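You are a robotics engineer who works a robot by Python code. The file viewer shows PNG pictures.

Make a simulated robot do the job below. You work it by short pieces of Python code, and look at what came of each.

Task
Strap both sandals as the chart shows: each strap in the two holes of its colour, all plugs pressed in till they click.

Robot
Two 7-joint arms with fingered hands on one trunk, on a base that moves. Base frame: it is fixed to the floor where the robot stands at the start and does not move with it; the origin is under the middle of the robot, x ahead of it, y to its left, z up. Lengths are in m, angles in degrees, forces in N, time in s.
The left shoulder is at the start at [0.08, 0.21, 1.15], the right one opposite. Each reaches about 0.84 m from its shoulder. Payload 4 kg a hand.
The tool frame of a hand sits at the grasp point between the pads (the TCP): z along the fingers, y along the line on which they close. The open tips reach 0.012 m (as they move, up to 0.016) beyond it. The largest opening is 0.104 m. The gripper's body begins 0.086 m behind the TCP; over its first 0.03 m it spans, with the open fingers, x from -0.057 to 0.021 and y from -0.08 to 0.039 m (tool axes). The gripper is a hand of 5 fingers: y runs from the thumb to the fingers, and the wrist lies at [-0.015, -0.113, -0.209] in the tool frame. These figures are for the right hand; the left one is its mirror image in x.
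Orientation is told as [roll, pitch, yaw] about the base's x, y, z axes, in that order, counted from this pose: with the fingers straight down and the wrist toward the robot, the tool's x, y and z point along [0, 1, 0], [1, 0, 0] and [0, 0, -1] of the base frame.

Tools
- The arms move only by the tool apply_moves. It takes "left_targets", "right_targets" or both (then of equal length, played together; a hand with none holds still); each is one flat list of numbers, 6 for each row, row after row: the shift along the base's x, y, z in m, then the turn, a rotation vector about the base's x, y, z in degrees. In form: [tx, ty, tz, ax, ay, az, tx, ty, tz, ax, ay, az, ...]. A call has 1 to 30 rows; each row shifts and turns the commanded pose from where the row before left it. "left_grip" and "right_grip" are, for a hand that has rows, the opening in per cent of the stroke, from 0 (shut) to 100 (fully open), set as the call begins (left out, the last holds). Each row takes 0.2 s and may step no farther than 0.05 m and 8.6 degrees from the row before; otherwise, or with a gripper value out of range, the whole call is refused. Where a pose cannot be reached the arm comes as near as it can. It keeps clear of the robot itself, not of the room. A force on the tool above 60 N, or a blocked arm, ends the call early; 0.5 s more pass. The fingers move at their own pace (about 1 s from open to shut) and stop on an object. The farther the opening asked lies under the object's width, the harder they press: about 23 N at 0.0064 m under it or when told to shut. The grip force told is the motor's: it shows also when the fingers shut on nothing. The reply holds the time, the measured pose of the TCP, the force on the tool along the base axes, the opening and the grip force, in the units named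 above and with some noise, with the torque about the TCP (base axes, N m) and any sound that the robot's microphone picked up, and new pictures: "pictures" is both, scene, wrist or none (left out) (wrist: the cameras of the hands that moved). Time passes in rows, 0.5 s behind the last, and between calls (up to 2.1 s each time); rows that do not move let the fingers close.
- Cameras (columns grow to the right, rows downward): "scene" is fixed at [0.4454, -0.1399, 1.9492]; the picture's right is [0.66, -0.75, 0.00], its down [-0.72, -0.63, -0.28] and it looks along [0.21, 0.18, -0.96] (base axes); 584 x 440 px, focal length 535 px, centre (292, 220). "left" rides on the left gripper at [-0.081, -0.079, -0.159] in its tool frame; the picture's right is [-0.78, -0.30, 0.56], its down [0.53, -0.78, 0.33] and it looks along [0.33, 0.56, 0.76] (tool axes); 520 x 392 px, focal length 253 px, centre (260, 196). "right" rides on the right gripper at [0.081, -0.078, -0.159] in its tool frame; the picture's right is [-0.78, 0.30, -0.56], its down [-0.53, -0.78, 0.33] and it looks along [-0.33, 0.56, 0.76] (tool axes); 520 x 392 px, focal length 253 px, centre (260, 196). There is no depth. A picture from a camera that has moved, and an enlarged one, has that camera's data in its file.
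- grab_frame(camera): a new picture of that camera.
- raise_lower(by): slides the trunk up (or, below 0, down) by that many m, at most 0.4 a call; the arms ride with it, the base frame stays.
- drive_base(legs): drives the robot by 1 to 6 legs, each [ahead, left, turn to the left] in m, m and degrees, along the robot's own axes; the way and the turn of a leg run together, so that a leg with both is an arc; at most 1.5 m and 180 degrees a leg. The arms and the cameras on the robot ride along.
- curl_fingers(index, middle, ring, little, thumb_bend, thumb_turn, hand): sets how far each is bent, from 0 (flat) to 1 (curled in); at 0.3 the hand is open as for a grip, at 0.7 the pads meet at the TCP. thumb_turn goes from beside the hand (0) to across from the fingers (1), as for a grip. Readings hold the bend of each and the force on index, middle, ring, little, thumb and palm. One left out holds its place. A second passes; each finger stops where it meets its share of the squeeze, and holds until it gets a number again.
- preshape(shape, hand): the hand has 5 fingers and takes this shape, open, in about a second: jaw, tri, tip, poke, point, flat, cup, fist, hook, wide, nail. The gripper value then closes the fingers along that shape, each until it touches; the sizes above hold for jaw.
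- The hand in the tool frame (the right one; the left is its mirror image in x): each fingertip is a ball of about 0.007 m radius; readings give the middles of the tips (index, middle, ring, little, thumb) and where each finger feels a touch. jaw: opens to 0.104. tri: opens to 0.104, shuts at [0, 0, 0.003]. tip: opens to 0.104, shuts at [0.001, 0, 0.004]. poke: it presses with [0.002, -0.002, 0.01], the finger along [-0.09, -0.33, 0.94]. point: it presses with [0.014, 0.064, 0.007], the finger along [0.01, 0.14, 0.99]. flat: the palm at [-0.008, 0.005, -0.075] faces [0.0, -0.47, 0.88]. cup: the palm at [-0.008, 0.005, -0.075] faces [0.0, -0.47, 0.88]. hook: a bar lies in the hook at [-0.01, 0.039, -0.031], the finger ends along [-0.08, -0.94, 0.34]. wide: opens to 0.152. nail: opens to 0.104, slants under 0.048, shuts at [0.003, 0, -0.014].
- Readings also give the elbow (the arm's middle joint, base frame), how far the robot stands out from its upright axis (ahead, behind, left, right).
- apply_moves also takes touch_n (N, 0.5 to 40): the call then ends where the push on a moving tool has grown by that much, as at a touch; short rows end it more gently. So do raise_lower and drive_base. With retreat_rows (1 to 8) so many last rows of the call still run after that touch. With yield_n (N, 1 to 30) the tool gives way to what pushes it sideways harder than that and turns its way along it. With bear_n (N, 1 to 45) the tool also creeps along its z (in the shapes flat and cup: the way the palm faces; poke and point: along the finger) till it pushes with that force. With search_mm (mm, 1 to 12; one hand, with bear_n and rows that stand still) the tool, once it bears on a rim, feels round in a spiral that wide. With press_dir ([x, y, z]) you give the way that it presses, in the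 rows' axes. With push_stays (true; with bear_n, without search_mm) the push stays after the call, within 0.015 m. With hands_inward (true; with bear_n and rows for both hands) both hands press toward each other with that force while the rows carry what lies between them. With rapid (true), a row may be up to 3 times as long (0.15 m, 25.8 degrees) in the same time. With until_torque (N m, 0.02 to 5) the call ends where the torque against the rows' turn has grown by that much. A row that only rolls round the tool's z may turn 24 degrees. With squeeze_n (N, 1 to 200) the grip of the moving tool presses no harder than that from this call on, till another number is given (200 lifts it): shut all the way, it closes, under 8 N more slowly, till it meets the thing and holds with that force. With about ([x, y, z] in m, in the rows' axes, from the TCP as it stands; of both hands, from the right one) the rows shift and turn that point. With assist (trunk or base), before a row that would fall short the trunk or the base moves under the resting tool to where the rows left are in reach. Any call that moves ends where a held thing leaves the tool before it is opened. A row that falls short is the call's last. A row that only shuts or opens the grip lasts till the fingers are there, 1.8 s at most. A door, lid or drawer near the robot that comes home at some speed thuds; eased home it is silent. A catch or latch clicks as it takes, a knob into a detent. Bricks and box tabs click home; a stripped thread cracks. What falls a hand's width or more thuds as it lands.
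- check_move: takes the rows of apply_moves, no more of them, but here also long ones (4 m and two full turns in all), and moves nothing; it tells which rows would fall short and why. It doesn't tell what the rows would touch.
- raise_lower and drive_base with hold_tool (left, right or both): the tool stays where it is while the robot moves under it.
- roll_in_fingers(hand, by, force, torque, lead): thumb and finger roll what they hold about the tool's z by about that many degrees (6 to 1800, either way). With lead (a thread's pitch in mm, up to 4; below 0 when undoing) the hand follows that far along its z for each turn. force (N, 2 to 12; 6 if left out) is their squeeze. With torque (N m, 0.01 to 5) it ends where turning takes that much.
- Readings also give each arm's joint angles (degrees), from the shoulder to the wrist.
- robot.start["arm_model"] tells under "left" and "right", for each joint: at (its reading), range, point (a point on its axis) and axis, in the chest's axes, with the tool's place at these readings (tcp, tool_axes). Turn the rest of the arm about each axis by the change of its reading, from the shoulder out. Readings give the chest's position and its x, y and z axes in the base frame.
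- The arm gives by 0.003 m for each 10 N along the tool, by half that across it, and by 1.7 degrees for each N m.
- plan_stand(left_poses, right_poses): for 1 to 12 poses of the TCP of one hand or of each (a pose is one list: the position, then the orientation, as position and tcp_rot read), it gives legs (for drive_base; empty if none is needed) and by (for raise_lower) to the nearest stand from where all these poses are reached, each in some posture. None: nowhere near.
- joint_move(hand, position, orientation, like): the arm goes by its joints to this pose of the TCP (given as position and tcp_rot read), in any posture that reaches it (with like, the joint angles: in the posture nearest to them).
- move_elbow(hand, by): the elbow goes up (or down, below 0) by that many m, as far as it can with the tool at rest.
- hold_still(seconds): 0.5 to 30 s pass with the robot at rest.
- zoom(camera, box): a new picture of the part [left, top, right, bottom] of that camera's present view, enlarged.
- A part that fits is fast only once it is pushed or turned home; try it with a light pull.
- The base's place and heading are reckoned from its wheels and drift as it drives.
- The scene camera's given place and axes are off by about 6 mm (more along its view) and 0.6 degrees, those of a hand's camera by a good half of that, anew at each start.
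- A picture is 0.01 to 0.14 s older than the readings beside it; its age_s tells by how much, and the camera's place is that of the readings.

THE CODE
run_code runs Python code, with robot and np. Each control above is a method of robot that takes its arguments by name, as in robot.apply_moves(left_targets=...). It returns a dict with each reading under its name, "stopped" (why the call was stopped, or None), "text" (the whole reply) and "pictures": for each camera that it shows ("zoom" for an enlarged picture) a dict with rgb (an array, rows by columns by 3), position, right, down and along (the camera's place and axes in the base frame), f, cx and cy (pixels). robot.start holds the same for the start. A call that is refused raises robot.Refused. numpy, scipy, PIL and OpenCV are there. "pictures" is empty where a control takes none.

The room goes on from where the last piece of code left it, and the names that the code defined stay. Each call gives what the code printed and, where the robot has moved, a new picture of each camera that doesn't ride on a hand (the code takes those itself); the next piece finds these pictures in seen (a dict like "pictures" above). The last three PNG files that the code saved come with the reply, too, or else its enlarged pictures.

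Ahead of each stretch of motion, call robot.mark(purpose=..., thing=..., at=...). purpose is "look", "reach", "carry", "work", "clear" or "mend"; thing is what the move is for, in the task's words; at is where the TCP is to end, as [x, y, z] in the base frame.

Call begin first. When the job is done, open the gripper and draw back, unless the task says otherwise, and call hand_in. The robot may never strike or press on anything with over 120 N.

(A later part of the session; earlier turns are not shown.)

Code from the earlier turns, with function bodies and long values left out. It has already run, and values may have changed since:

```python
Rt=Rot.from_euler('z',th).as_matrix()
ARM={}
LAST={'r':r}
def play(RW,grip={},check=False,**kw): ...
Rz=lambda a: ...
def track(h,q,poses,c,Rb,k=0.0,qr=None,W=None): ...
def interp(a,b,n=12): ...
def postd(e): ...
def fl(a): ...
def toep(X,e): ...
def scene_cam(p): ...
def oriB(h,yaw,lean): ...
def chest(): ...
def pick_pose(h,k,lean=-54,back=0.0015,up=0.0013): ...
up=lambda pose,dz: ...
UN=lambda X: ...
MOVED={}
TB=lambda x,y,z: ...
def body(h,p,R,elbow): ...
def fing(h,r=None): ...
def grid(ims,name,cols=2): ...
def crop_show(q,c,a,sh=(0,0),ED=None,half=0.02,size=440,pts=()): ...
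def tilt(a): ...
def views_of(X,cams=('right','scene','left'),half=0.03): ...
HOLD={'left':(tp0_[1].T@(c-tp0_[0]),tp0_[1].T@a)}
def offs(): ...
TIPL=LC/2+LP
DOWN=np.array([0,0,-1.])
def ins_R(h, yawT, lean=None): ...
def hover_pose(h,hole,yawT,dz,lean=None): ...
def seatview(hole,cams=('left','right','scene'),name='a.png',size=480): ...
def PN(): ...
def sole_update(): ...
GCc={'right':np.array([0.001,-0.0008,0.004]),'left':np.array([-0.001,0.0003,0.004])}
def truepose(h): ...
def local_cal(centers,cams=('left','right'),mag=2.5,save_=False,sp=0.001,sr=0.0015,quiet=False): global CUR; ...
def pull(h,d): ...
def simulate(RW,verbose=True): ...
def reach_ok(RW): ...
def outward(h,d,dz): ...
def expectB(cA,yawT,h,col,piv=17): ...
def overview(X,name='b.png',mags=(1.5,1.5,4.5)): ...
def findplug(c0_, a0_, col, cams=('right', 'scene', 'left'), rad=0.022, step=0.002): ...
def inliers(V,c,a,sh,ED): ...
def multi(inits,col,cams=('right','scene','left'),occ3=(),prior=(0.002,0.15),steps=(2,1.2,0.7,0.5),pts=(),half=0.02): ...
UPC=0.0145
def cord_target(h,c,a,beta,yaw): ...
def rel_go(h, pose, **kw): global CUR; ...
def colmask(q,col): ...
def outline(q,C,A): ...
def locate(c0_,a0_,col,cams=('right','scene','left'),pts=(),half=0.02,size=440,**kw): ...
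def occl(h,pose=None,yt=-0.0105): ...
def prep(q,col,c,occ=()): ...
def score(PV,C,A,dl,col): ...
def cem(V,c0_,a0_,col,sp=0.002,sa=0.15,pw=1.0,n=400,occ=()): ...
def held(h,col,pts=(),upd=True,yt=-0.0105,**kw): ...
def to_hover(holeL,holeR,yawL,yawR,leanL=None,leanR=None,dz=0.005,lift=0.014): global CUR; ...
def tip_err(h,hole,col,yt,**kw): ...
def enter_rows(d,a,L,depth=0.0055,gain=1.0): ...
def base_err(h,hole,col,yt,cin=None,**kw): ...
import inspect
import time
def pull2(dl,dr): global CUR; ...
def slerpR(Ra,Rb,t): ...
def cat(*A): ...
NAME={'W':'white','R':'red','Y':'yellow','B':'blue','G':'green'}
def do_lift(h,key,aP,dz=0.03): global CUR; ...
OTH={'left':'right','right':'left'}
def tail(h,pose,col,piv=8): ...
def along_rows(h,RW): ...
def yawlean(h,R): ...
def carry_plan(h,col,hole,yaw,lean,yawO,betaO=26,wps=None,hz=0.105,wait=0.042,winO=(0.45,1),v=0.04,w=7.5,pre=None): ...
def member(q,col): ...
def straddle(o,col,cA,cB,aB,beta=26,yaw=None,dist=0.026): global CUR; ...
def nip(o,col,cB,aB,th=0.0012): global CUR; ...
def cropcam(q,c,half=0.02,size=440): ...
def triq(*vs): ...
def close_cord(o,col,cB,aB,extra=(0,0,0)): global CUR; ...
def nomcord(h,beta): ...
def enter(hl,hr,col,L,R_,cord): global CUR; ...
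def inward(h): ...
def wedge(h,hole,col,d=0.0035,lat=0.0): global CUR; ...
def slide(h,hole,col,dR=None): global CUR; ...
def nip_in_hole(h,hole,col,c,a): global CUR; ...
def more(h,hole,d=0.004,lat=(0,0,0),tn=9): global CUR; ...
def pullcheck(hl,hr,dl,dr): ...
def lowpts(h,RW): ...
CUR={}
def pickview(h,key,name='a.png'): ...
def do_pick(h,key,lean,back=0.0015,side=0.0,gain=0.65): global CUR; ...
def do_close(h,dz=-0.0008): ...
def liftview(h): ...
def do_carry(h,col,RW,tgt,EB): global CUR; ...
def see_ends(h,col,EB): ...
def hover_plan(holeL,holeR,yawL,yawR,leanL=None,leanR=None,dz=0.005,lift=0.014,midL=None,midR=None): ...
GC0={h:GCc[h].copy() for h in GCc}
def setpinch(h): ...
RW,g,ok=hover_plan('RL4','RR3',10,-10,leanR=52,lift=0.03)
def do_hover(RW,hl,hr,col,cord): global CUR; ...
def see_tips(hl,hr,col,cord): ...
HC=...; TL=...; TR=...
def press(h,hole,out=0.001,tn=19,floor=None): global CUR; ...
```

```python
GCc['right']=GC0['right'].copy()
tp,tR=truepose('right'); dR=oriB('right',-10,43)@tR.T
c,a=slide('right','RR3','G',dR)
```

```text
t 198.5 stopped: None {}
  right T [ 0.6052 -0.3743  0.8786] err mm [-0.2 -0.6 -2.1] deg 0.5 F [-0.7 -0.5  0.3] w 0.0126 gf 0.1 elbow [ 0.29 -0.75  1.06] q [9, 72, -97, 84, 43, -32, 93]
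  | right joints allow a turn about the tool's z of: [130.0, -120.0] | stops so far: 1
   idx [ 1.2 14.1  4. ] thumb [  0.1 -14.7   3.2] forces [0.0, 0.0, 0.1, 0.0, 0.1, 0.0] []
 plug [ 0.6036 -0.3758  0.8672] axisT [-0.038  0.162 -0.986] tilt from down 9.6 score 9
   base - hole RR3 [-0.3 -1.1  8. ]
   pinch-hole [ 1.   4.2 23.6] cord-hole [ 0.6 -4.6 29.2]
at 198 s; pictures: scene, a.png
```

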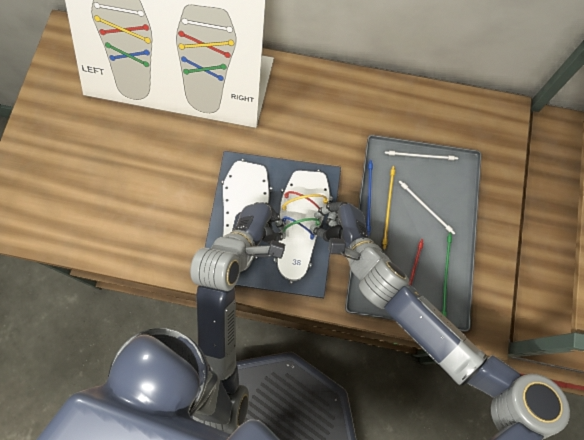

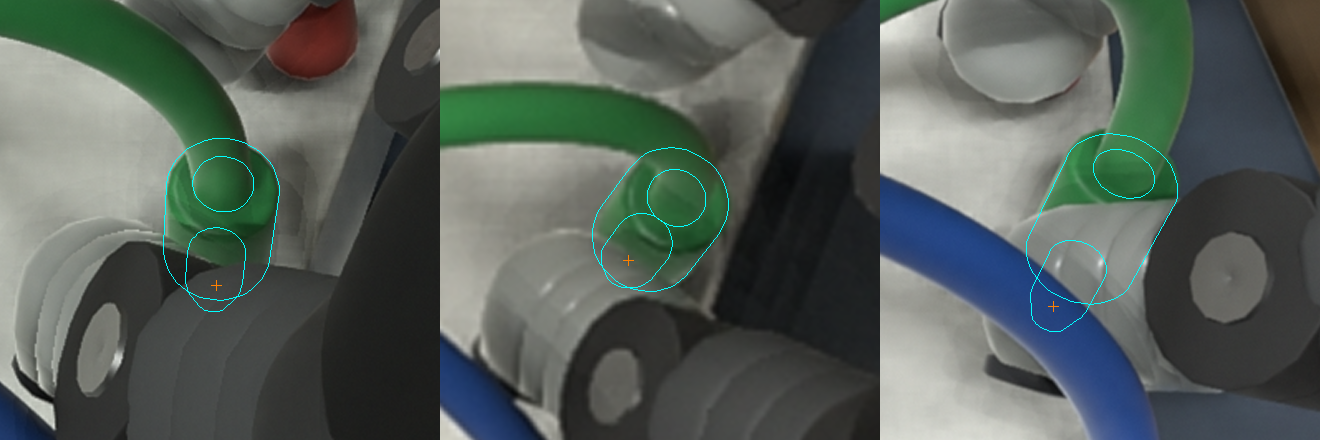

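```python
tp,tR=truepose('right'); e=c-UPC*a-(tp+tR@GCc['right'])
robot.mark(purpose='reach',thing='green strap just above its plug',at=fl(tp+e))
play({'right':np.array([np.r_[e[:2]*0.45,e[2]*0.7,0,0,0],np.r_[e[:2]*0.45,e[2]*0.3,0,0,0]])}); CUR={}; local_cal(HC,quiet=True)
c,a,d,ims=base_err('right','RR3','G',-0.015,cin=c,sa=0.2); grid(ims,'a.png',3); Hh=PN()['RR3']
tp,tR=truepose('right'); print('   pinch-hole',(Rt.T@(tp+tR@GCc['right']-Hh)*1000).round(1),'cord-hole',(Rt.T@(c-UPC*a-Hh)*1000).round(1),'tip',(Rt.T@(c+TIPL*a-Hh)*1000).round(1))
```

```text
t 199.3 stopped: None {}
  right T [ 0.6047 -0.3823  0.884 ] err mm [-0.3 -0.7 -2.3] deg 0.5 F [-0.8 -0.3  0.1] w 0.0129 gf 0.1 elbow [ 0.29 -0.76  1.07] q [10, 72, -97, 84, 45, -32, 92]
  | right joints allow a turn about the tool's z of: [130.0, -120.0] | stops so far: 1
 plug [ 0.6048 -0.3764  0.8667] axisT [ 0.166  0.026 -0.986] tilt from down 9.7 score 6
   base - hole RR3 [ 2.4 -2.7  7.4]
   pinch-hole [ 1.2 -4.2 29.4] cord-hole [-1.2 -3.2 28.6] tip [ 3.9 -2.4 -1.7]
at 199 s; pictures: scene, a.png
```

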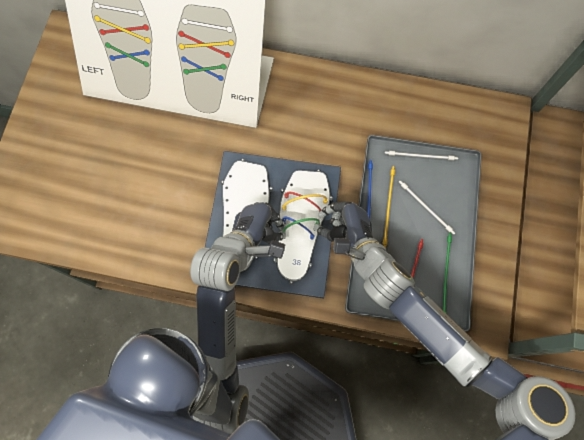

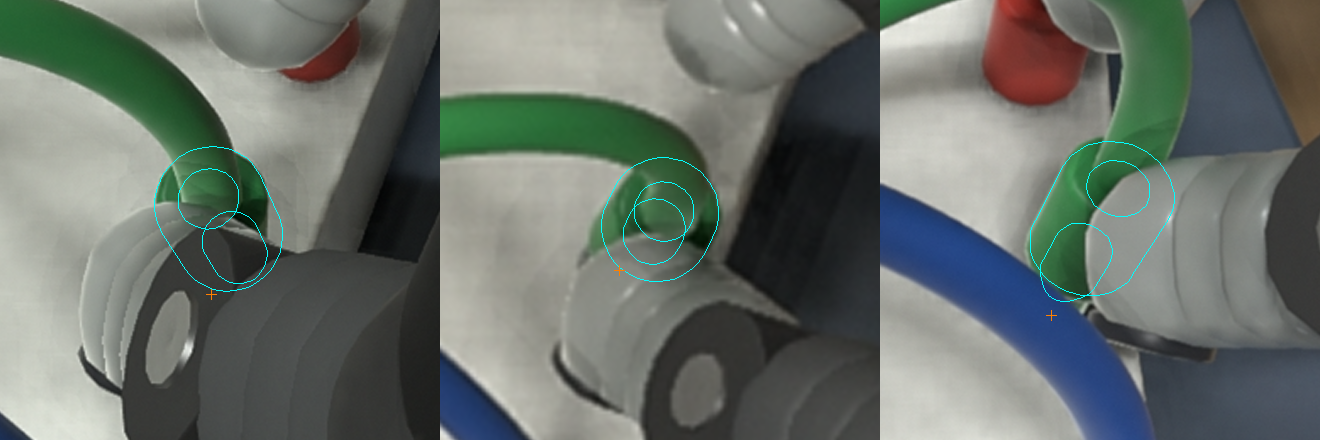

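```python
V=views_of(Hh+(0,0,0.01),half=0.02)
grid([crop_show(q,Hh+(0,0,0.01),None,pts=[Hh],size=640,half=0.016) for q in V],'a.png',3)
for q in V: print(q['cam'],(Rt.T@q['position']).round(3))
a0=TB(-0.038,0.162,-0.986)
c,a,s=cem(V,TB(0.6036,-0.3758,0.8672),a0,'G',occ=occl('right',None,-0.015),sp=0.001,sa=0.04); print((Rt.T@c).round(4),tilt(a),s)
grid([crop_show(q,c,a,pts=[Hh],size=640,half=0.016) for q in V],'b.png',3)
```

```text
right [ 0.521 -0.417  1.054]
scene [ 0.288 -0.363  1.962]
left [ 0.5   -0.315  1.047]
[ 0.604  -0.3761  0.868 ] axisT [ 0.039  0.12  -0.992] tilt from down 7.3 -3.262871968720137
at 199 s; pictures: a.png, b.png
```

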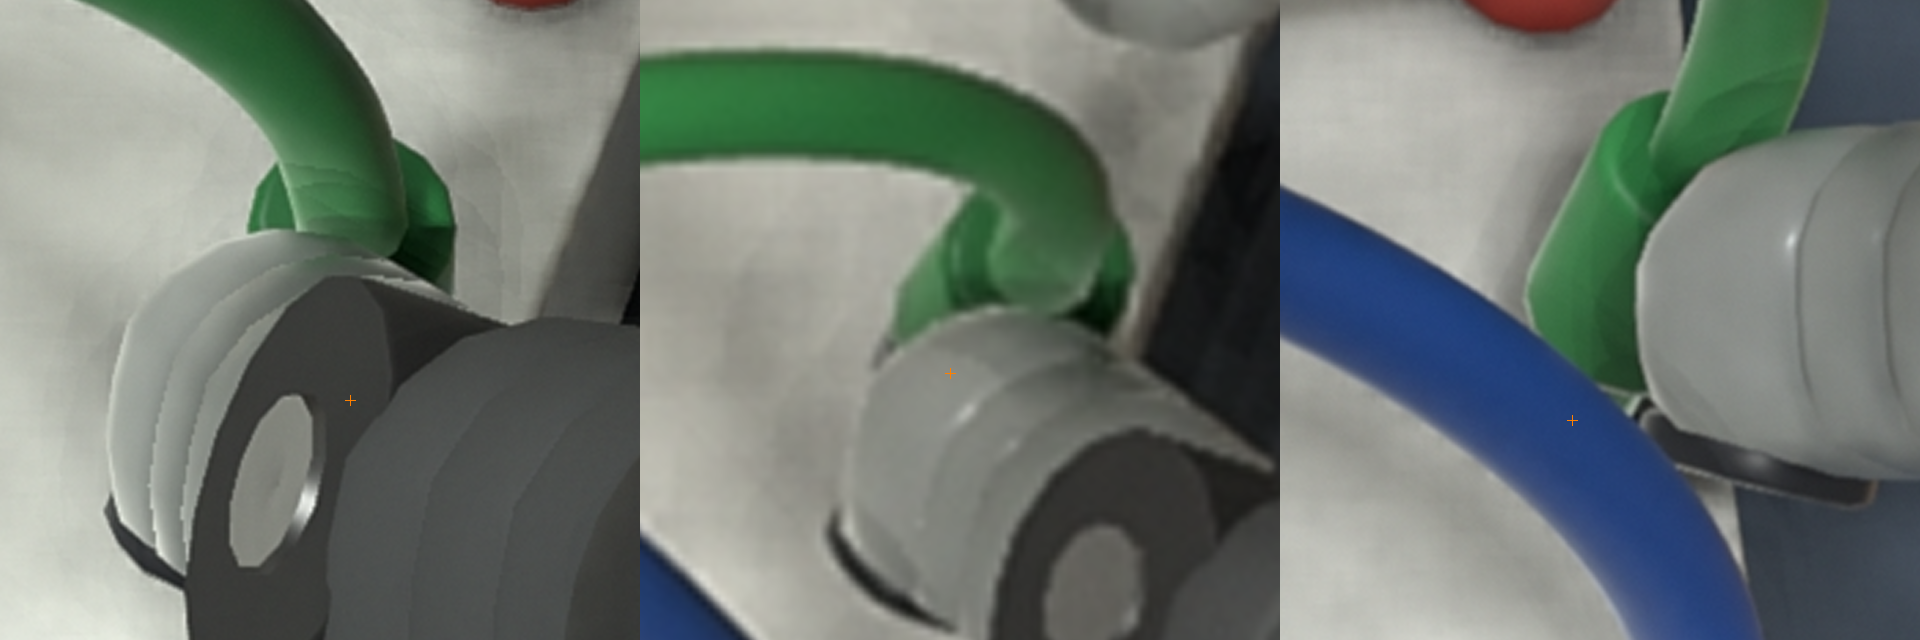

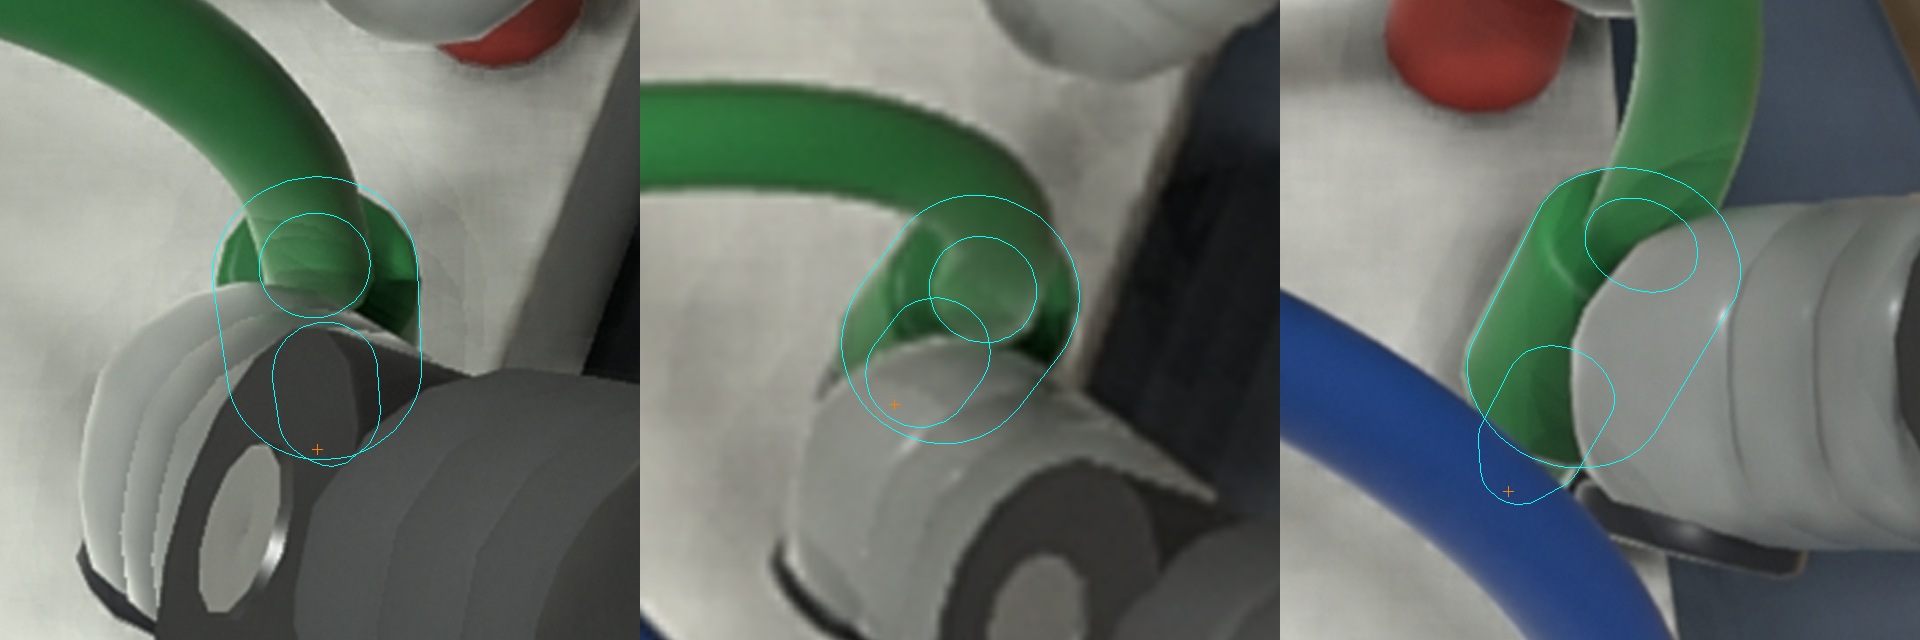

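```python
c,a=nip_in_hole('right','RR3','G',c,a)
setpinch('right')
tp,tR=truepose('right'); d=tp+tR@GCc['right']-Hh; print((Rt.T@d*1000).round(1))
robot.mark(purpose='work',thing='put the green plug into its hole',at=fl(tp-(d[0],d[1],0.004)))
rows=np.array([[-d[0]*0.2,-d[1]*0.2,-0.0018,0,0,0],[-d[0]*0.4,-d[1]*0.4,-0.0018,0,0,0],[-d[0]*0.2,-d[1]*0.2,-0.0015,0,0,0]])
r=play({'right':rows},touch_n=3.5); CUR={}; local_cal(HC,quiet=True); fing('right')
tp,tR=truepose('right'); print('pinch-hole',(Rt.T@(tp+tR@GCc['right']-Hh)*1000).round(1))
V=views_of(Hh+(0,0,0.01),half=0.02)
grid([crop_show(q,Hh+(0,0,0.0127),DOWN,pts=[Hh],size=640,half=0.016) for q in V],'a.png',3)
```

```text
t 200.3 stopped: None {}
  right T [ 0.6038 -0.382   0.8848] err mm [ 0.2 -0.4 -2.1] deg 0.5 F [-0.4 -0.4  1.7] w 0.0001 gf 6.1 elbow [ 0.29 -0.75  1.07] q [11, 72, -97, 85, 45, -32, 92]
  | right joints allow a turn about the tool's z of: [130.0, -120.0] | stops so far: 1
   idx [1.2 6.9 4.8] thumb [ 0.1 -9.   3.6] forces [0.0, 0.0, 0.0, 0.0, 0.1, 0.0] []
 plug [ 0.6057 -0.3761  0.8651] axisT [ 0.27  -0.008 -0.963] tilt from down 15.7 score -8
   base - hole RR3 [ 4.  -2.6  6.1]
   pinch-hole [-0.7 -4.3 30.7] cord-hole [-1.8 -2.4 26.8]
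   pinch y right -0.9
[-0.9 -4.2 30.8]
t 201.7 stopped: None {}
  right T [ 0.6023 -0.3779  0.8808] err mm [-2.   0.3 -1. ] deg 0.7 F [ 1.1 -0.4  3.5] w 0.0001 gf 5.9 elbow [ 0.29 -0.75  1.06] q [10, 72, -97, 84, 44, -32, 93]
  | right joints allow a turn about the tool's z of: [130.0, -120.0] | stops so far: 1
   idx [1.2 6.9 4.8] thumb [ 0.3 -8.2  4.4] forces [0.0, 0.0, 0.0, 0.0, 0.0, 0.0] []
pinch-hole [-1.   0.3 26.2]
at 202 s; pictures: scene, b.png, a.png
```

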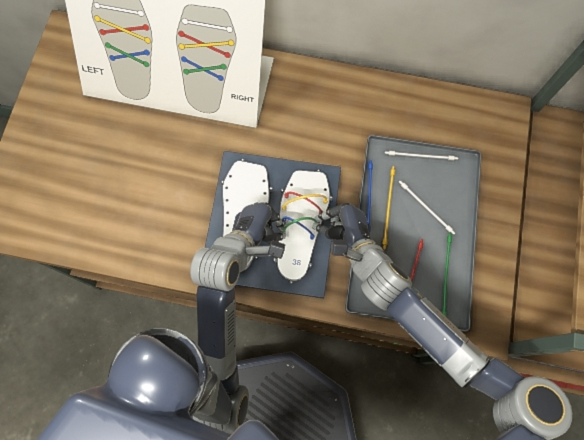

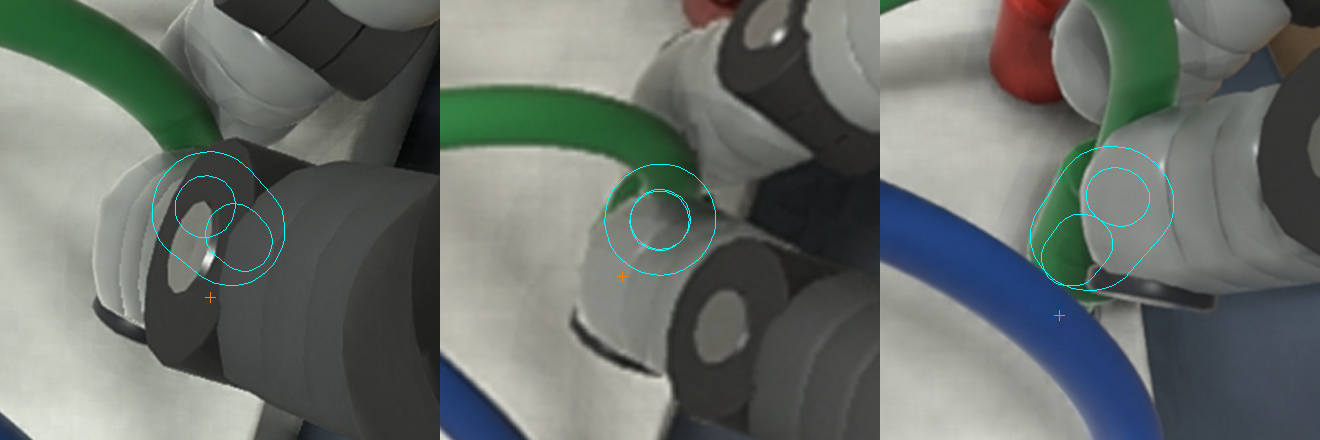

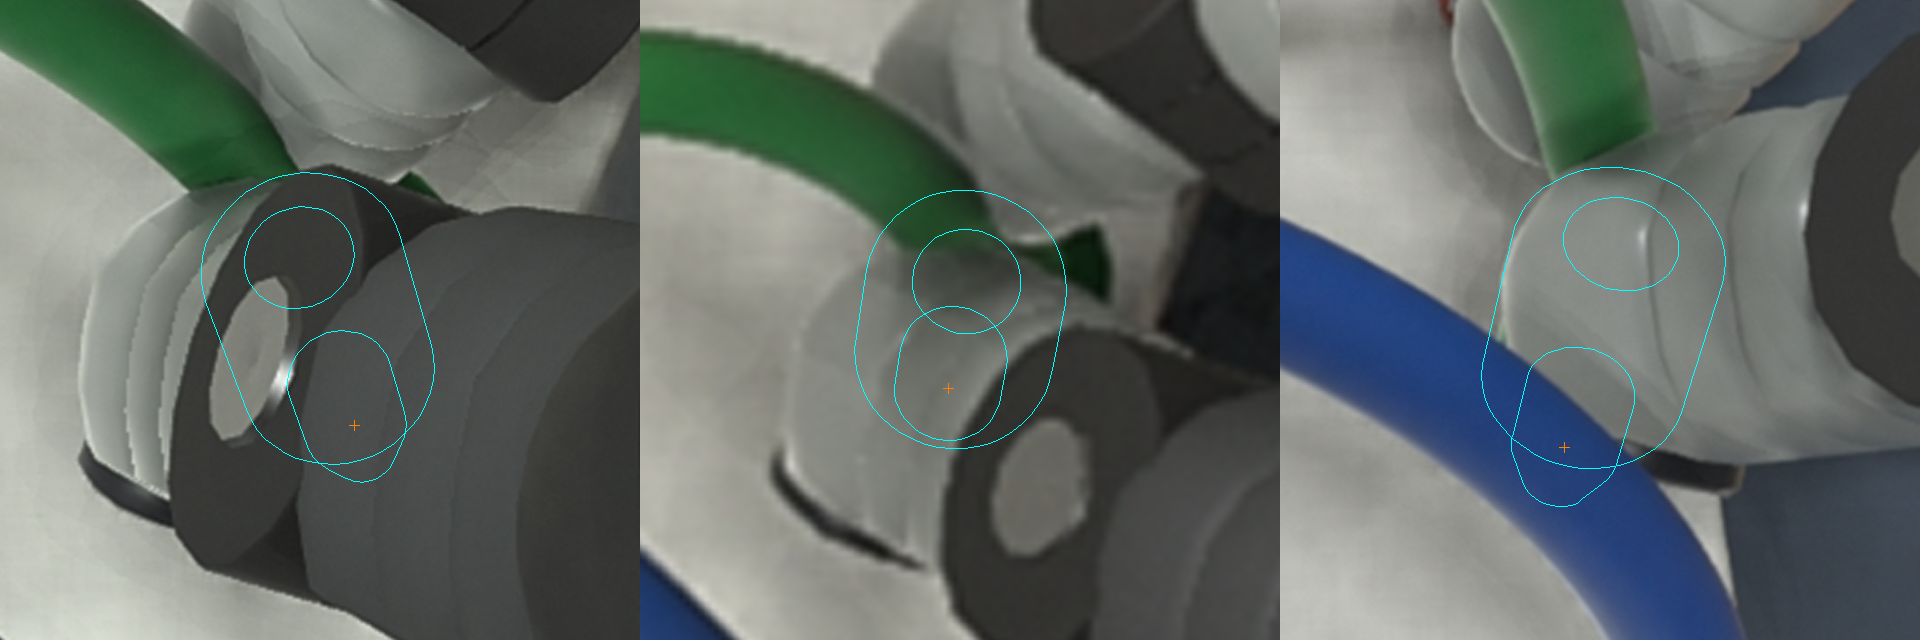

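```python
r=press('right','RR3',out=0.0008)
```

```text
pinch - hole [-1.   0.3 26.2]
t 203.5 stopped: None {'heard': 'snap'}
  right T [ 0.6054 -0.3799  0.8731] err mm [ 0.3 -0.6  5.2] deg 1.2 F [-0.   0.5 14.2] w 0.0001 gf 4.9 elbow [ 0.29 -0.75  1.05] q [10, 70, -97, 83, 43, -30, 92]
  | right joints allow a turn about the tool's z of: [130.0, -120.0] | heard: snap | stops so far: 1
   idx [2.6 4.5 3.8] thumb [ 1.3 -9.7  4.1] forces [0.1, 0.1, 0.0, 0.1, 1.1, 0.0] [('right_touch', [None, None, None, None, [-0.0029, -0.0054, 0.0097]])]
   pressed 13.9 mm; pinch - hole [ 1.5 -0.9 18.8]
at 204 s; pictures: scene, a.png
```

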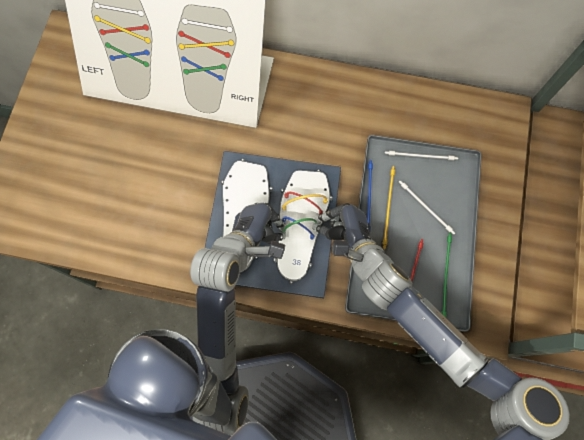

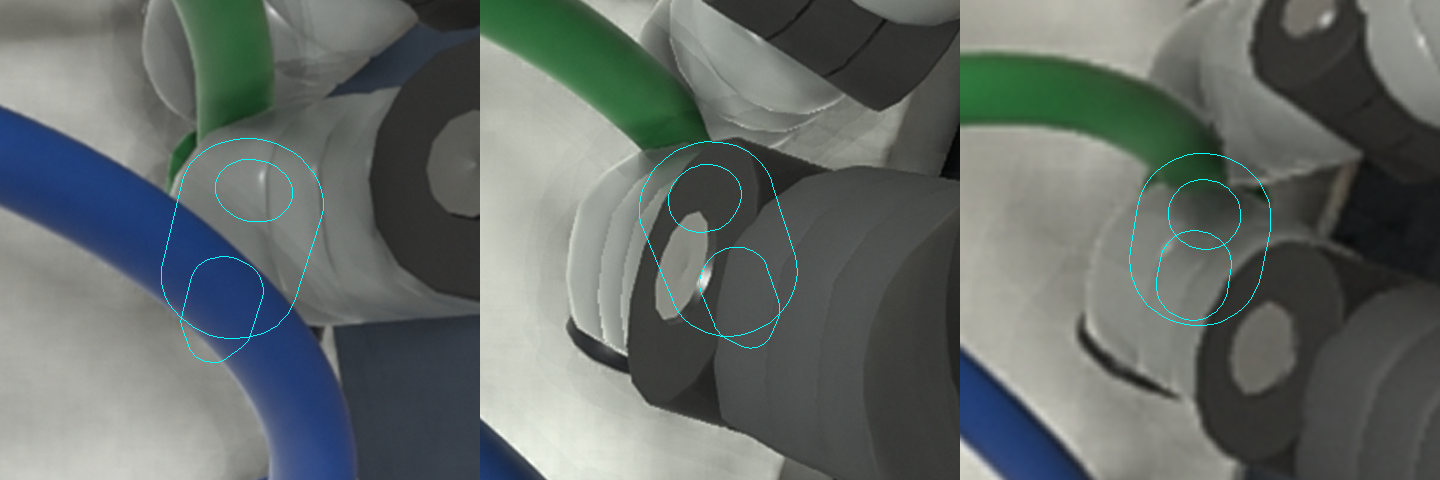

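```python
r=pullcheck('RL4','RR3',0.0098,0.013)
print(ARM['left']['rng'].__mul__(57.3).round())
```

```text
t 205.9 stopped: None {}
  left T [ 0.5763 -0.3038  0.8782] err mm [-1.4 -1.1 -1.5] deg 0.2 F [-0.2  0.7  2.8] w 0.0 gf 4.1 elbow [ 0.22 -0.22  0.86] q [89, -8, -66, 132, 7, -85, 23]
  right T [ 0.6048 -0.3802  0.8783] err mm [-0.4 -0.9 -2.6] deg 0.3 F [-0.6  0.9 -2.3] w 0.0001 gf 6.0 elbow [ 0.29 -0.75  1.06] q [10, 72, -98, 84, 44, -32, 93]
  | left joints allow a turn about the tool's z of: [240.0, -10.0] | right joints allow a turn about the tool's z of: [130.0, -120.0] | stops so far: 1
   mean F [-0.12, 0.52, 1.46] [-0.76, 0.09, -2.35]
   left pinch-hole [-0.9 -0.1 21.8]
   right pinch-hole [ 1.5 -0.4 23.3]
[[-107.  107.]
 [ -66.  124.]
 [-147.  147.]
 [   2.  147.]
 [-164.  164.]
 [-115.  115.]
 [-172.  172.]]
at 206 s; pictures: scene, a.png
```

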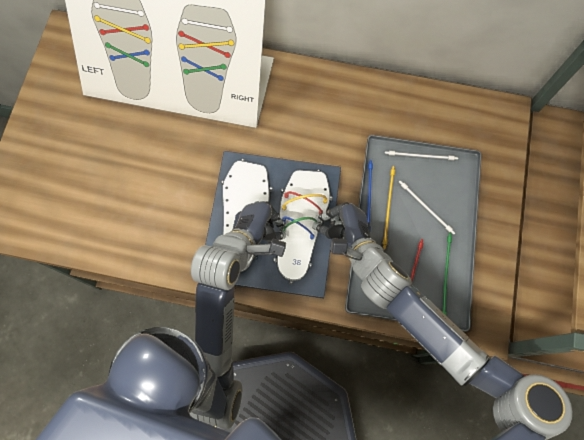

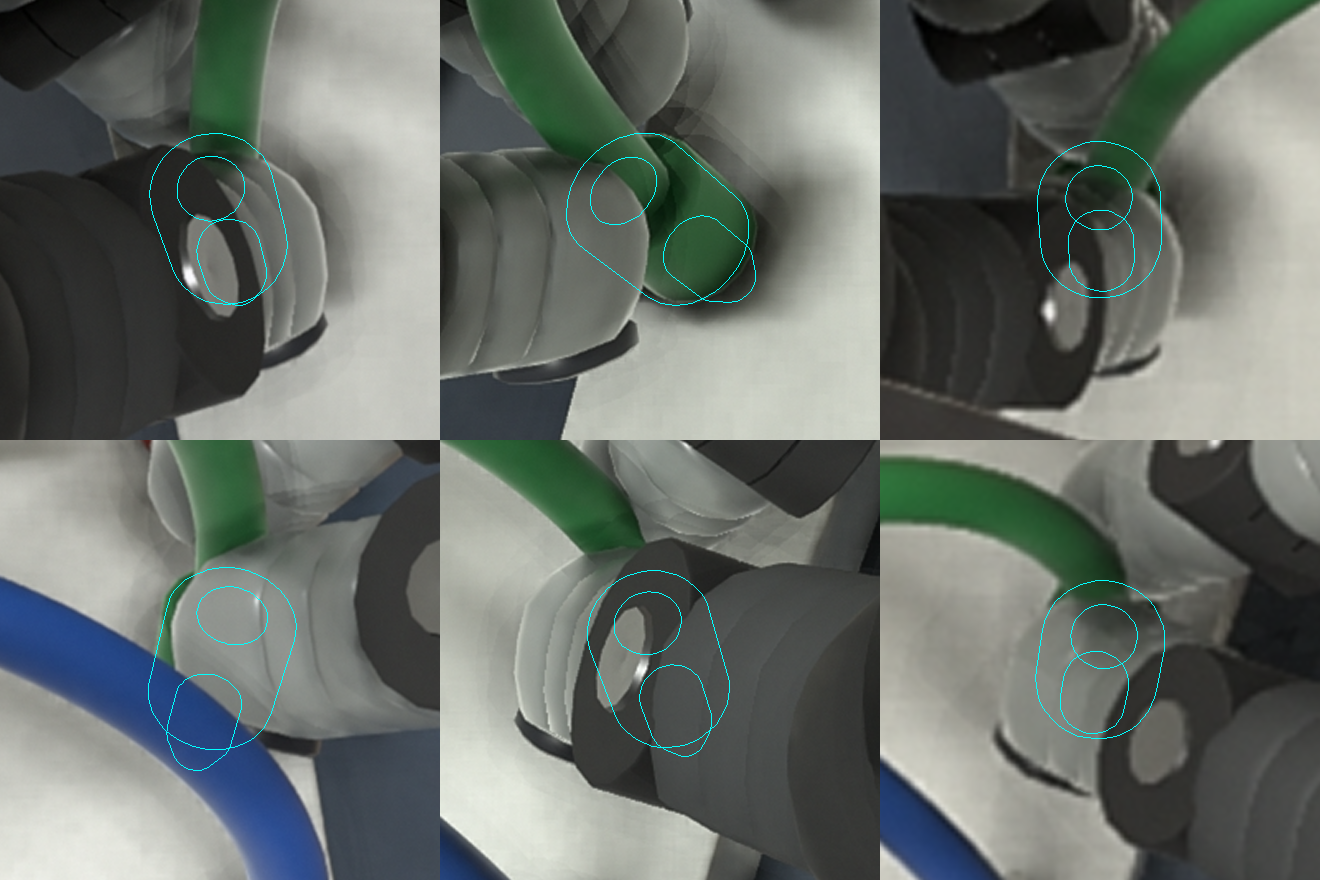

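```python
def job(h,key,hl,hr,yawH,yL,yR,betaO=22,leanC=48,hz=0.115):
    o=OTH[h]; pp,aP=pick_pose(h,key,-50); yp=yawlean(h,pp[1])[0]; N=PN(); hole=hl if h=='left' else hr; holeO=hr if h=='left' else hl
    cA=N[hole]+(0,0,hz); tg=(cA,oriB(h,yawH,35)); 
    m1=(pp[0]-aP*0.03+(0,0,0.10),oriB(h,yp,-36)); m2=((pp[0]*0.6+cA*0.4)*[1,1,0]+(0,0,1.04),oriB(h,yp*0.55+yawH*0.45,0))
    ins=(N[hole]+(0,0,0.015),oriB(h,yL if h=='left' else yR,leanC))
    cB,aB,dirn=expectB(cA,yawH,h,key[0]); gp=cord_target(o,cB,aB,betaO,yawH); wp=(gp[0]+dirn*0.042+(0,0,0.008),gp[1])
    insO=(N[holeO]+(0,0,0.022),oriB(o,yL if o=='left' else yR,betaO))
    park={'right':(TB(0.58,-0.70,1.15),oriB('right',45,-45)),'left':(TB(0.66,-0.17,1.0),oriB('left',0,30))}[o]
    return {h:[up(pp,0.05),pp,m1,m2,tg,tg,ins,up(ins,0.05)],o:[park,park,park,park,wp,gp,insO,up(insO,0.05)]}
JOBS=[('W1',job('right','W1b','RL0','RR0',0,0,0,26,hz=0.1)),('W2',job('left','W2a','LL0','LR0',0,0,0,hz=0.1)),('R2',job('left','R2a','LL2','LR1',10,10,10)),('Y1',job('left','Y1a','LL1','LR2',-10,0,-10)),('B1',job('left','B1a','LL4','LR3',10,10,5)),('G2',job('left','G2a','LL3','LR4',-10,0,-15))]
def evalseq(bx,by,hd,cz,jobs=JOBS,verbose=False):
    c=TB(bx,by,cz); Rb=Rt@Rz(hd); out={}
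    x,y,h0=LAST['r']['robot x, y, heading']; c0_,Rb0=chest()
    for h in ('left','right'):
        q=np.radians(LAST['r'][h+'_joint angles']); p,R=outward(h,0.015,0.06); a=(c+Rb@Rb0.T@(p-c0_),Rb@Rb0.T@R); res=[]
        for nm,J in jobs:
            ps=[]
            for b in J[h]: ps+=interp(a,b,5); a=b
            o=track(h,q,ps,c,Rb); q=o[-1][0]; tb=[];po=[]
            for (p,R),x_ in zip(ps,o):
                B=body(h,p,R,x_[2]); arm=B[6:7]+B[9:]
                for X,r_ in arm:
                    e=Rt.T@X; tb.append(np.hypot(max(0.41-e[0],0),max(e[2]-(0.92 if (0.55<e[0] and -0.41<e[1]<-0.16) else 0.853 if e[0]>0.47 else 0.825),0))-r_); po.append(postd(e)-r_-0.015)
            mgs=np.array([np.degrees(np.minimum(x_[0]-ARM[h]['rng'][:,0],ARM[h]['rng'][:,1]-x_[0])) for x_ in o]); i,j=np.unravel_index(mgs.argmin(),mgs.shape)
            res.append((max(x_[1] for x_ in o),mgs.min(),min(tb),min(po)))
            if verbose: print('  ',h,nm,'err %.3f margin %.0f table %.3f post %.3f'%res[-1],'joint',j+1,'wp',i//5,'q ins',np.degrees(o[34][0]).round().astype(int).tolist(),'elbow',(Rt.T@o[34][2]).round(2))
        res=np.array(res); out[h]=(res[:,0].max().round(3),res[:,1].min().round(),res[:,2].min().round(3),res[:,3].min().round(3))
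    return out
t0=time.time()
for s_ in ((0.09,-0.33,0,1.15),(0.09,-0.30,0,1.2),(0.09,-0.33,-8,1.2),(0.09,-0.36,0,1.2),(0.09,-0.33,8,1.2)):
    print(s_,{h:[float(x) for x in v] for h,v in evalseq(*s_).items()})
print(time.time()-t0)
evalseq(0.09,-0.33,0,1.18,verbose=True)
```

```text
(0.09, -0.33, 0, 1.15) {'left': [0.034, 0.0, -0.006, 0.164], 'right': [0.0, 0.0, 0.061, -0.027]}
(0.09, -0.3, 0, 1.2) {'left': [0.066, 0.0, -0.006, 0.164], 'right': [0.0, 0.0, 0.061, 0.006]}
(0.09, -0.33, -8, 1.2) {'left': [0.025, 0.0, -0.006, 0.164], 'right': [0.0, 0.0, 0.061, -0.001]}
(0.09, -0.36, 0, 1.2) {'left': [0.029, 0.0, -0.006, 0.164], 'right': [0.0, 0.0, 0.061, -0.01]}
(0.09, -0.33, 8, 1.2) {'left': [0.068, 0.0, -0.006, 0.164], 'right': [0.193, 0.0, 0.058, 0.008]}
19.417871952056885
   left W1 err 0.000 margin 18 table 0.071 post 0.445 joint 4 wp 0 q ins [26, 51, -67, 80, 38, -58, 51] elbow [ 0.36 -0.    0.99]
   left W2 err 0.041 margin 0 table 0.062 post 0.164 joint 4 wp 0 q ins [32, 32, -26, 72, 60, -66, 4] elbow [ 0.29 -0.03  0.92]
   left R2 err 0.000 margin 24 table 0.058 post 0.260 joint 6 wp 3 q ins [32, 16, -20, 93, 47, -66, 14] elbow [ 0.22 -0.08  0.89]
   left Y1 err 0.000 margin 29 table 0.015 post 0.359 joint 4 wp 1 q ins [38, 28, -31, 79, 60, -67, 6] elbow [ 0.26 -0.03  0.91]
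   left B1 err 0.000 margin 28 table -0.006 post 0.393 joint 6 wp 5 q ins [53, 5, -39, 105, 45, -68, 13] elbow [ 0.16 -0.1   0.88]
   left G2 err 0.000 margin 30 table 0.058 post 0.180 joint 6 wp 5 q ins [49, 19, -39, 92, 58, -70, 8] elbow [ 0.21 -0.05  0.89]
   right W1 err 0.000 margin 10 table 0.061 post -0.019 joint 3 wp 1 q ins [41, 73, -108, 76, 96, -12, 40] elbow [ 0.37 -0.74  1.1 ]
   right W2 err 0.000 margin 0 table 0.077 post 0.056 joint 2 wp 4 q ins [9, 83, -106, 70, 53, -42, 90] elbow [ 0.46 -0.6   1.15]
   right R2 err 0.000 margin 0 table 0.077 post 0.104 joint 2 wp 4 q ins [14, 83, -106, 75, 58, -37, 79] elbow [ 0.45 -0.63  1.15]
   right Y1 err 0.000 margin 0 table 0.144 post 0.101 joint 2 wp 4 q ins [9, 84, -108, 85, 41, -56, 115] elbow [ 0.46 -0.61  1.16]
   right B1 err 0.000 margin 0 table 0.144 post 0.099 joint 2 wp 4 q ins [15, 83, -108, 89, 43, -47, 100] elbow [ 0.45 -0.63  1.15]
   right G2 err 0.000 margin 0 table 0.172 post 0.110 joint 2 wp 4 q ins [7, 84, -109, 94, 37, -68, 129] elbow [ 0.46 -0.59  1.16]
at 206 s; pictures: none, as the robot has not moved
```

```python
MOVED_bak=dict(MOVED)
MOVED['B1a']=UN(TB(0.67,-0.525,0.8295)); MOVED['B1b']=UN(TB(0.56,-0.63,0.8295)); JB=job('left','B1a','LL4','LR3',10,10,5); MOVED=dict(MOVED_bak)
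JOBS[4]=('B1',JB)
t0=time.time(); RES={}
for by in (-0.40,-0.35,-0.30,-0.25):
    for hd in (-20,-10,0):
        line=[]
        for nm,J in JOBS[:2]:
            o=evalseq(0.09,by,hd,1.17,[(nm,J)]); RES[by,hd,nm]=o
            line.append(nm+' '+' | '.join('%s e%.3f m%2.0f t%.3f p%.3f'%(h[0],*o[h]) for h in o))
        print(by,hd,'  ##  '.join(line))
print(time.time()-t0)
```

```text
-0.4 -20 W1 l e0.000 m17 t0.057 p0.445 | r e0.035 m 0 t0.061 p-0.013  ##  W2 l e0.000 m17 t0.036 p0.164 | r e0.022 m 0 t0.077 p0.065
-0.4 -10 W1 l e0.000 m18 t0.071 p0.445 | r e0.005 m 0 t0.061 p-0.039  ##  W2 l e0.000 m17 t0.059 p0.164 | r e0.000 m 0 t0.077 p0.044
-0.4 0 W1 l e0.000 m19 t0.071 p0.445 | r e0.000 m12 t0.061 p-0.055  ##  W2 l e0.000 m 7 t0.062 p0.164 | r e0.000 m 0 t0.077 p0.054
-0.35 -20 W1 l e0.000 m16 t0.048 p0.445 | r e0.030 m 0 t0.061 p0.015  ##  W2 l e0.000 m16 t0.034 p0.164 | r e0.000 m 0 t0.077 p0.075
-0.35 -10 W1 l e0.000 m17 t0.065 p0.445 | r e0.000 m 3 t0.061 p-0.017  ##  W2 l e0.000 m 3 t0.055 p0.164 | r e0.000 m 0 t0.077 p0.059
-0.35 0 W1 l e0.000 m18 t0.071 p0.445 | r e0.000 m11 t0.061 p-0.025  ##  W2 l e0.026 m 0 t0.060 p0.164 | r e0.000 m 0 t0.077 p0.075
-0.3 -20 W1 l e0.000 m15 t0.046 p0.445 | r e0.028 m 0 t0.061 p0.045  ##  W2 l e0.002 m 0 t0.032 p0.164 | r e0.000 m 3 t0.077 p0.094
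-0.3 -10 W1 l e0.000 m17 t0.065 p0.445 | r e0.000 m 7 t0.061 p0.017  ##  W2 l e0.031 m 0 t0.037 p0.164 | r e0.000 m 3 t0.077 p0.084
-0.3 0 W1 l e0.000 m18 t0.071 p0.445 | r e0.000 m11 t0.061 p-0.002  ##  W2 l e0.058 m 0 t0.047 p0.164 | r e0.000 m 5 t0.077 p0.104
-0.25 -20 W1 l e0.000 m14 t0.052 p0.445 | r e0.030 m 0 t0.061 p0.078  ##  W2 l e0.035 m 0 t0.017 p0.164 | r e0.000 m 7 t0.077 p0.121
-0.25 -10 W1 l e0.000 m17 t0.071 p0.445 | r e0.000 m 5 t0.061 p0.053  ##  W2 l e0.063 m 0 t0.027 p0.164 | r e0.000 m 6 t0.077 p0.115
-0.25 0 W1 l e0.000 m17 t0.071 p0.445 | r e0.000 m11 t0.061 p0.038  ##  W2 l e0.090 m 0 t0.053 p0.164 | r e0.000 m 8 t0.077 p0.125
11.332202911376953
at 206 s; pictures: none, as the robot has not moved
```

```python
J=dict(JOBS); order=lambda *k:[(n,J[n]) for n in k]
for s_,o in (((0.091,-0.342,-26.6,1.154),('W2','R2','Y1','B1','G2')),((0.09,-0.35,-14,1.17),('W2','R2','Y1','B1','G2')),((0.09,-0.26,-8,1.17),('W1','R2','Y1','B1','G2'))):
    print(s_); evalseq(*s_,order(*o),verbose=True)
```

```text
(0.091, -0.342, -26.6, 1.154)
   left W2 err 0.000 margin 15 table 0.011 post 0.164 joint 6 wp 3 q ins [77, 25, -28, 89, 63, -81, 2] elbow [ 0.32 -0.1   0.87]
   left R2 err 0.000 margin 4 table -0.009 post 0.260 joint 6 wp 4 q ins [62, 8, -2, 107, 52, -86, 4] elbow [ 0.27 -0.18  0.85]
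   left Y1 err 0.000 margin 4 table -0.015 post 0.359 joint 6 wp 5 q ins [52, 19, 9, 94, 53, -93, -4] elbow [ 0.33 -0.16  0.86]
   left B1 err 0.000 margin 0 table -0.007 post 0.186 joint 6 wp 7 q ins [4, 75, 121, 117, -22, -114, -74] elbow [ 0.52 -0.32  1.09]
   left G2 err 0.000 margin 0 table 0.078 post 0.180 joint 2 wp 4 q ins [23, 98, 135, 105, -57, -96, -95] elbow [ 0.55 -0.22  1.21]
   right W2 err 0.009 margin 0 table 0.077 post 0.087 joint 4 wp 5 q ins [-34, 84, -102, 33, 82, -38, 57] elbow [ 0.36 -0.54  1.13]
   right R2 err 0.000 margin 1 table 0.077 post 0.124 joint 2 wp 4 q ins [-27, 84, -101, 43, 86, -36, 45] elbow [ 0.36 -0.58  1.13]
   right Y1 err 0.000 margin 1 table 0.144 post 0.109 joint 2 wp 4 q ins [-28, 88, -109, 57, 61, -45, 95] elbow [ 0.37 -0.58  1.15]
   right B1 err 0.000 margin 0 table 0.144 post 0.124 joint 2 wp 0 q ins [-22, 88, -108, 63, 68, -38, 78] elbow [ 0.36 -0.6   1.15]
   right G2 err 0.000 margin 0 table 0.172 post 0.118 joint 2 wp 4 q ins [-27, 91, -111, 71, 53, -55, 114] elbow [ 0.37 -0.58  1.17]
(0.09, -0.35, -14, 1.17)
   left W2 err 0.000 margin 16 table 0.048 post 0.164 joint 6 wp 0 q ins [59, 28, -31, 81, 63, -73, 3] elbow [ 0.3  -0.07  0.9 ]
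   left R2 err 0.000 margin 14 table 0.024 post 0.260 joint 6 wp 3 q ins [52, 10, -13, 101, 50, -77, 7] elbow [ 0.24 -0.14  0.87]
   left Y1 err 0.000 margin 17 table -0.002 post 0.359 joint 6 wp 5 q ins [49, 21, -11, 87, 56, -82, -1] elbow [ 0.29 -0.11  0.88]
   left B1 err 0.000 margin 2 table 0.021 post 0.186 joint 6 wp 3 q ins [32, 0, 12, 111, 50, -81, 4] elbow [ 0.2  -0.17  0.87]
   left G2 err 0.000 margin 1 table 0.021 post 0.180 joint 6 wp 5 q ins [18, 13, 29, 99, 49, -92, -5] elbow [ 0.26 -0.17  0.87]
   right W2 err 0.000 margin 0 table 0.077 post 0.062 joint 2 wp 4 q ins [-16, 83, -104, 50, 67, -39, 76] elbow [ 0.41 -0.58  1.14]
   right R2 err 0.000 margin 0 table 0.077 post 0.107 joint 2 wp 4 q ins [-10, 83, -103, 57, 71, -36, 64] elbow [ 0.41 -0.61  1.14]
   right Y1 err 0.000 margin 0 table 0.144 post 0.091 joint 2 wp 4 q ins [-13, 86, -108, 68, 51, -51, 106] elbow [ 0.41 -0.6   1.16]
   right B1 err 0.000 margin 0 table 0.144 post 0.102 joint 2 wp 4 q ins [-7, 85, -107, 74, 54, -42, 91] elbow [ 0.41 -0.62  1.15]
   right G2 err 0.000 margin 0 table 0.172 post 0.102 joint 2 wp 4 q ins [-14, 86, -108, 80, 45, -62, 121] elbow [ 0.41 -0.59  1.16]
(0.09, -0.26, -8, 1.17)
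   left W1 err 0.000 margin 17 table 0.071 post 0.445 joint 4 wp 0 q ins [27, 51, -67, 84, 31, -62, 62] elbow [0.4  0.03 0.97]
   left R2 err 0.000 margin 29 table 0.078 post 0.260 joint 2 wp 3 q ins [76, 53, -102, 102, 45, -31, 69] elbow [0.27 0.17 0.99]
   left Y1 err 0.000 margin 5 table 0.042 post 0.359 joint 3 wp 2 q ins [60, 83, -121, 90, 133, -3, 9] elbow [0.37 0.19 1.15]
   left B1 err 0.227 margin 0 table 0.061 post 0.186 joint 3 wp 0 q ins [73, 74, -123, 113, 2, -24, 132] elbow [0.31 0.21 1.1 ]
   left G2 err 0.000 margin 0 table 0.078 post 0.180 joint 2 wp 4 q ins [54, 97, -139, 102, 116, 18, 40] elbow [0.39 0.16 1.22]
   right W1 err 0.000 margin 14 table 0.061 post 0.041 joint 4 wp 1 q ins [38, 66, -93, 68, 107, -28, 15] elbow [ 0.31 -0.69  1.05]
   right R2 err 0.000 margin 9 table 0.077 post 0.056 joint 2 wp 4 q ins [14, 81, -101, 74, 66, -37, 61] elbow [ 0.4  -0.61  1.13]
   right Y1 err 0.000 margin 9 table 0.144 post 0.094 joint 2 wp 4 q ins [13, 82, -104, 86, 43, -53, 103] elbow [ 0.41 -0.6   1.13]
   right B1 err 0.000 margin 0 table 0.144 post 0.110 joint 2 wp 4 q ins [16, 87, -110, 89, 51, -40, 91] elbow [ 0.4  -0.62  1.16]
   right G2 err 0.000 margin 0 table 0.172 post 0.139 joint 2 wp 4 q ins [10, 87, -110, 97, 39, -61, 123] elbow [ 0.42 -0.59  1.16]
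at 206 s; pictures: none, as the robot has not moved
```

```python
r=pullcheck('RL4','RR3',0.003,-0.002)
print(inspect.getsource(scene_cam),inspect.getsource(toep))
```

```text
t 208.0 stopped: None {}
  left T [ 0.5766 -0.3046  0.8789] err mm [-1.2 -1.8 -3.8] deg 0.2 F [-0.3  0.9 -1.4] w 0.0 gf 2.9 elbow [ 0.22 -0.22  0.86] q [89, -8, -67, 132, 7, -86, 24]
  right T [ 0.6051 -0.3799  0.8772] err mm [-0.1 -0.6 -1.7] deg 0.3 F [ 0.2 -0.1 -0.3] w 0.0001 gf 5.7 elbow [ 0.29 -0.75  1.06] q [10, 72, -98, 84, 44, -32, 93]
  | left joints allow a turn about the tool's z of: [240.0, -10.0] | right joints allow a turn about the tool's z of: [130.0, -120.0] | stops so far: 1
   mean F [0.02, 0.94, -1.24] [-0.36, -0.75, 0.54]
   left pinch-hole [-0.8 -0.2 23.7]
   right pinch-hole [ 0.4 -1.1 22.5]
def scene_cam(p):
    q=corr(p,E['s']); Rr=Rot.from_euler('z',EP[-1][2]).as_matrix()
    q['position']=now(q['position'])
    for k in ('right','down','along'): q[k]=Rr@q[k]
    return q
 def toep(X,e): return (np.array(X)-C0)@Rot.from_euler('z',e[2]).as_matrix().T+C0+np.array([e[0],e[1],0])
at 208 s; pictures: scene, a.png
```

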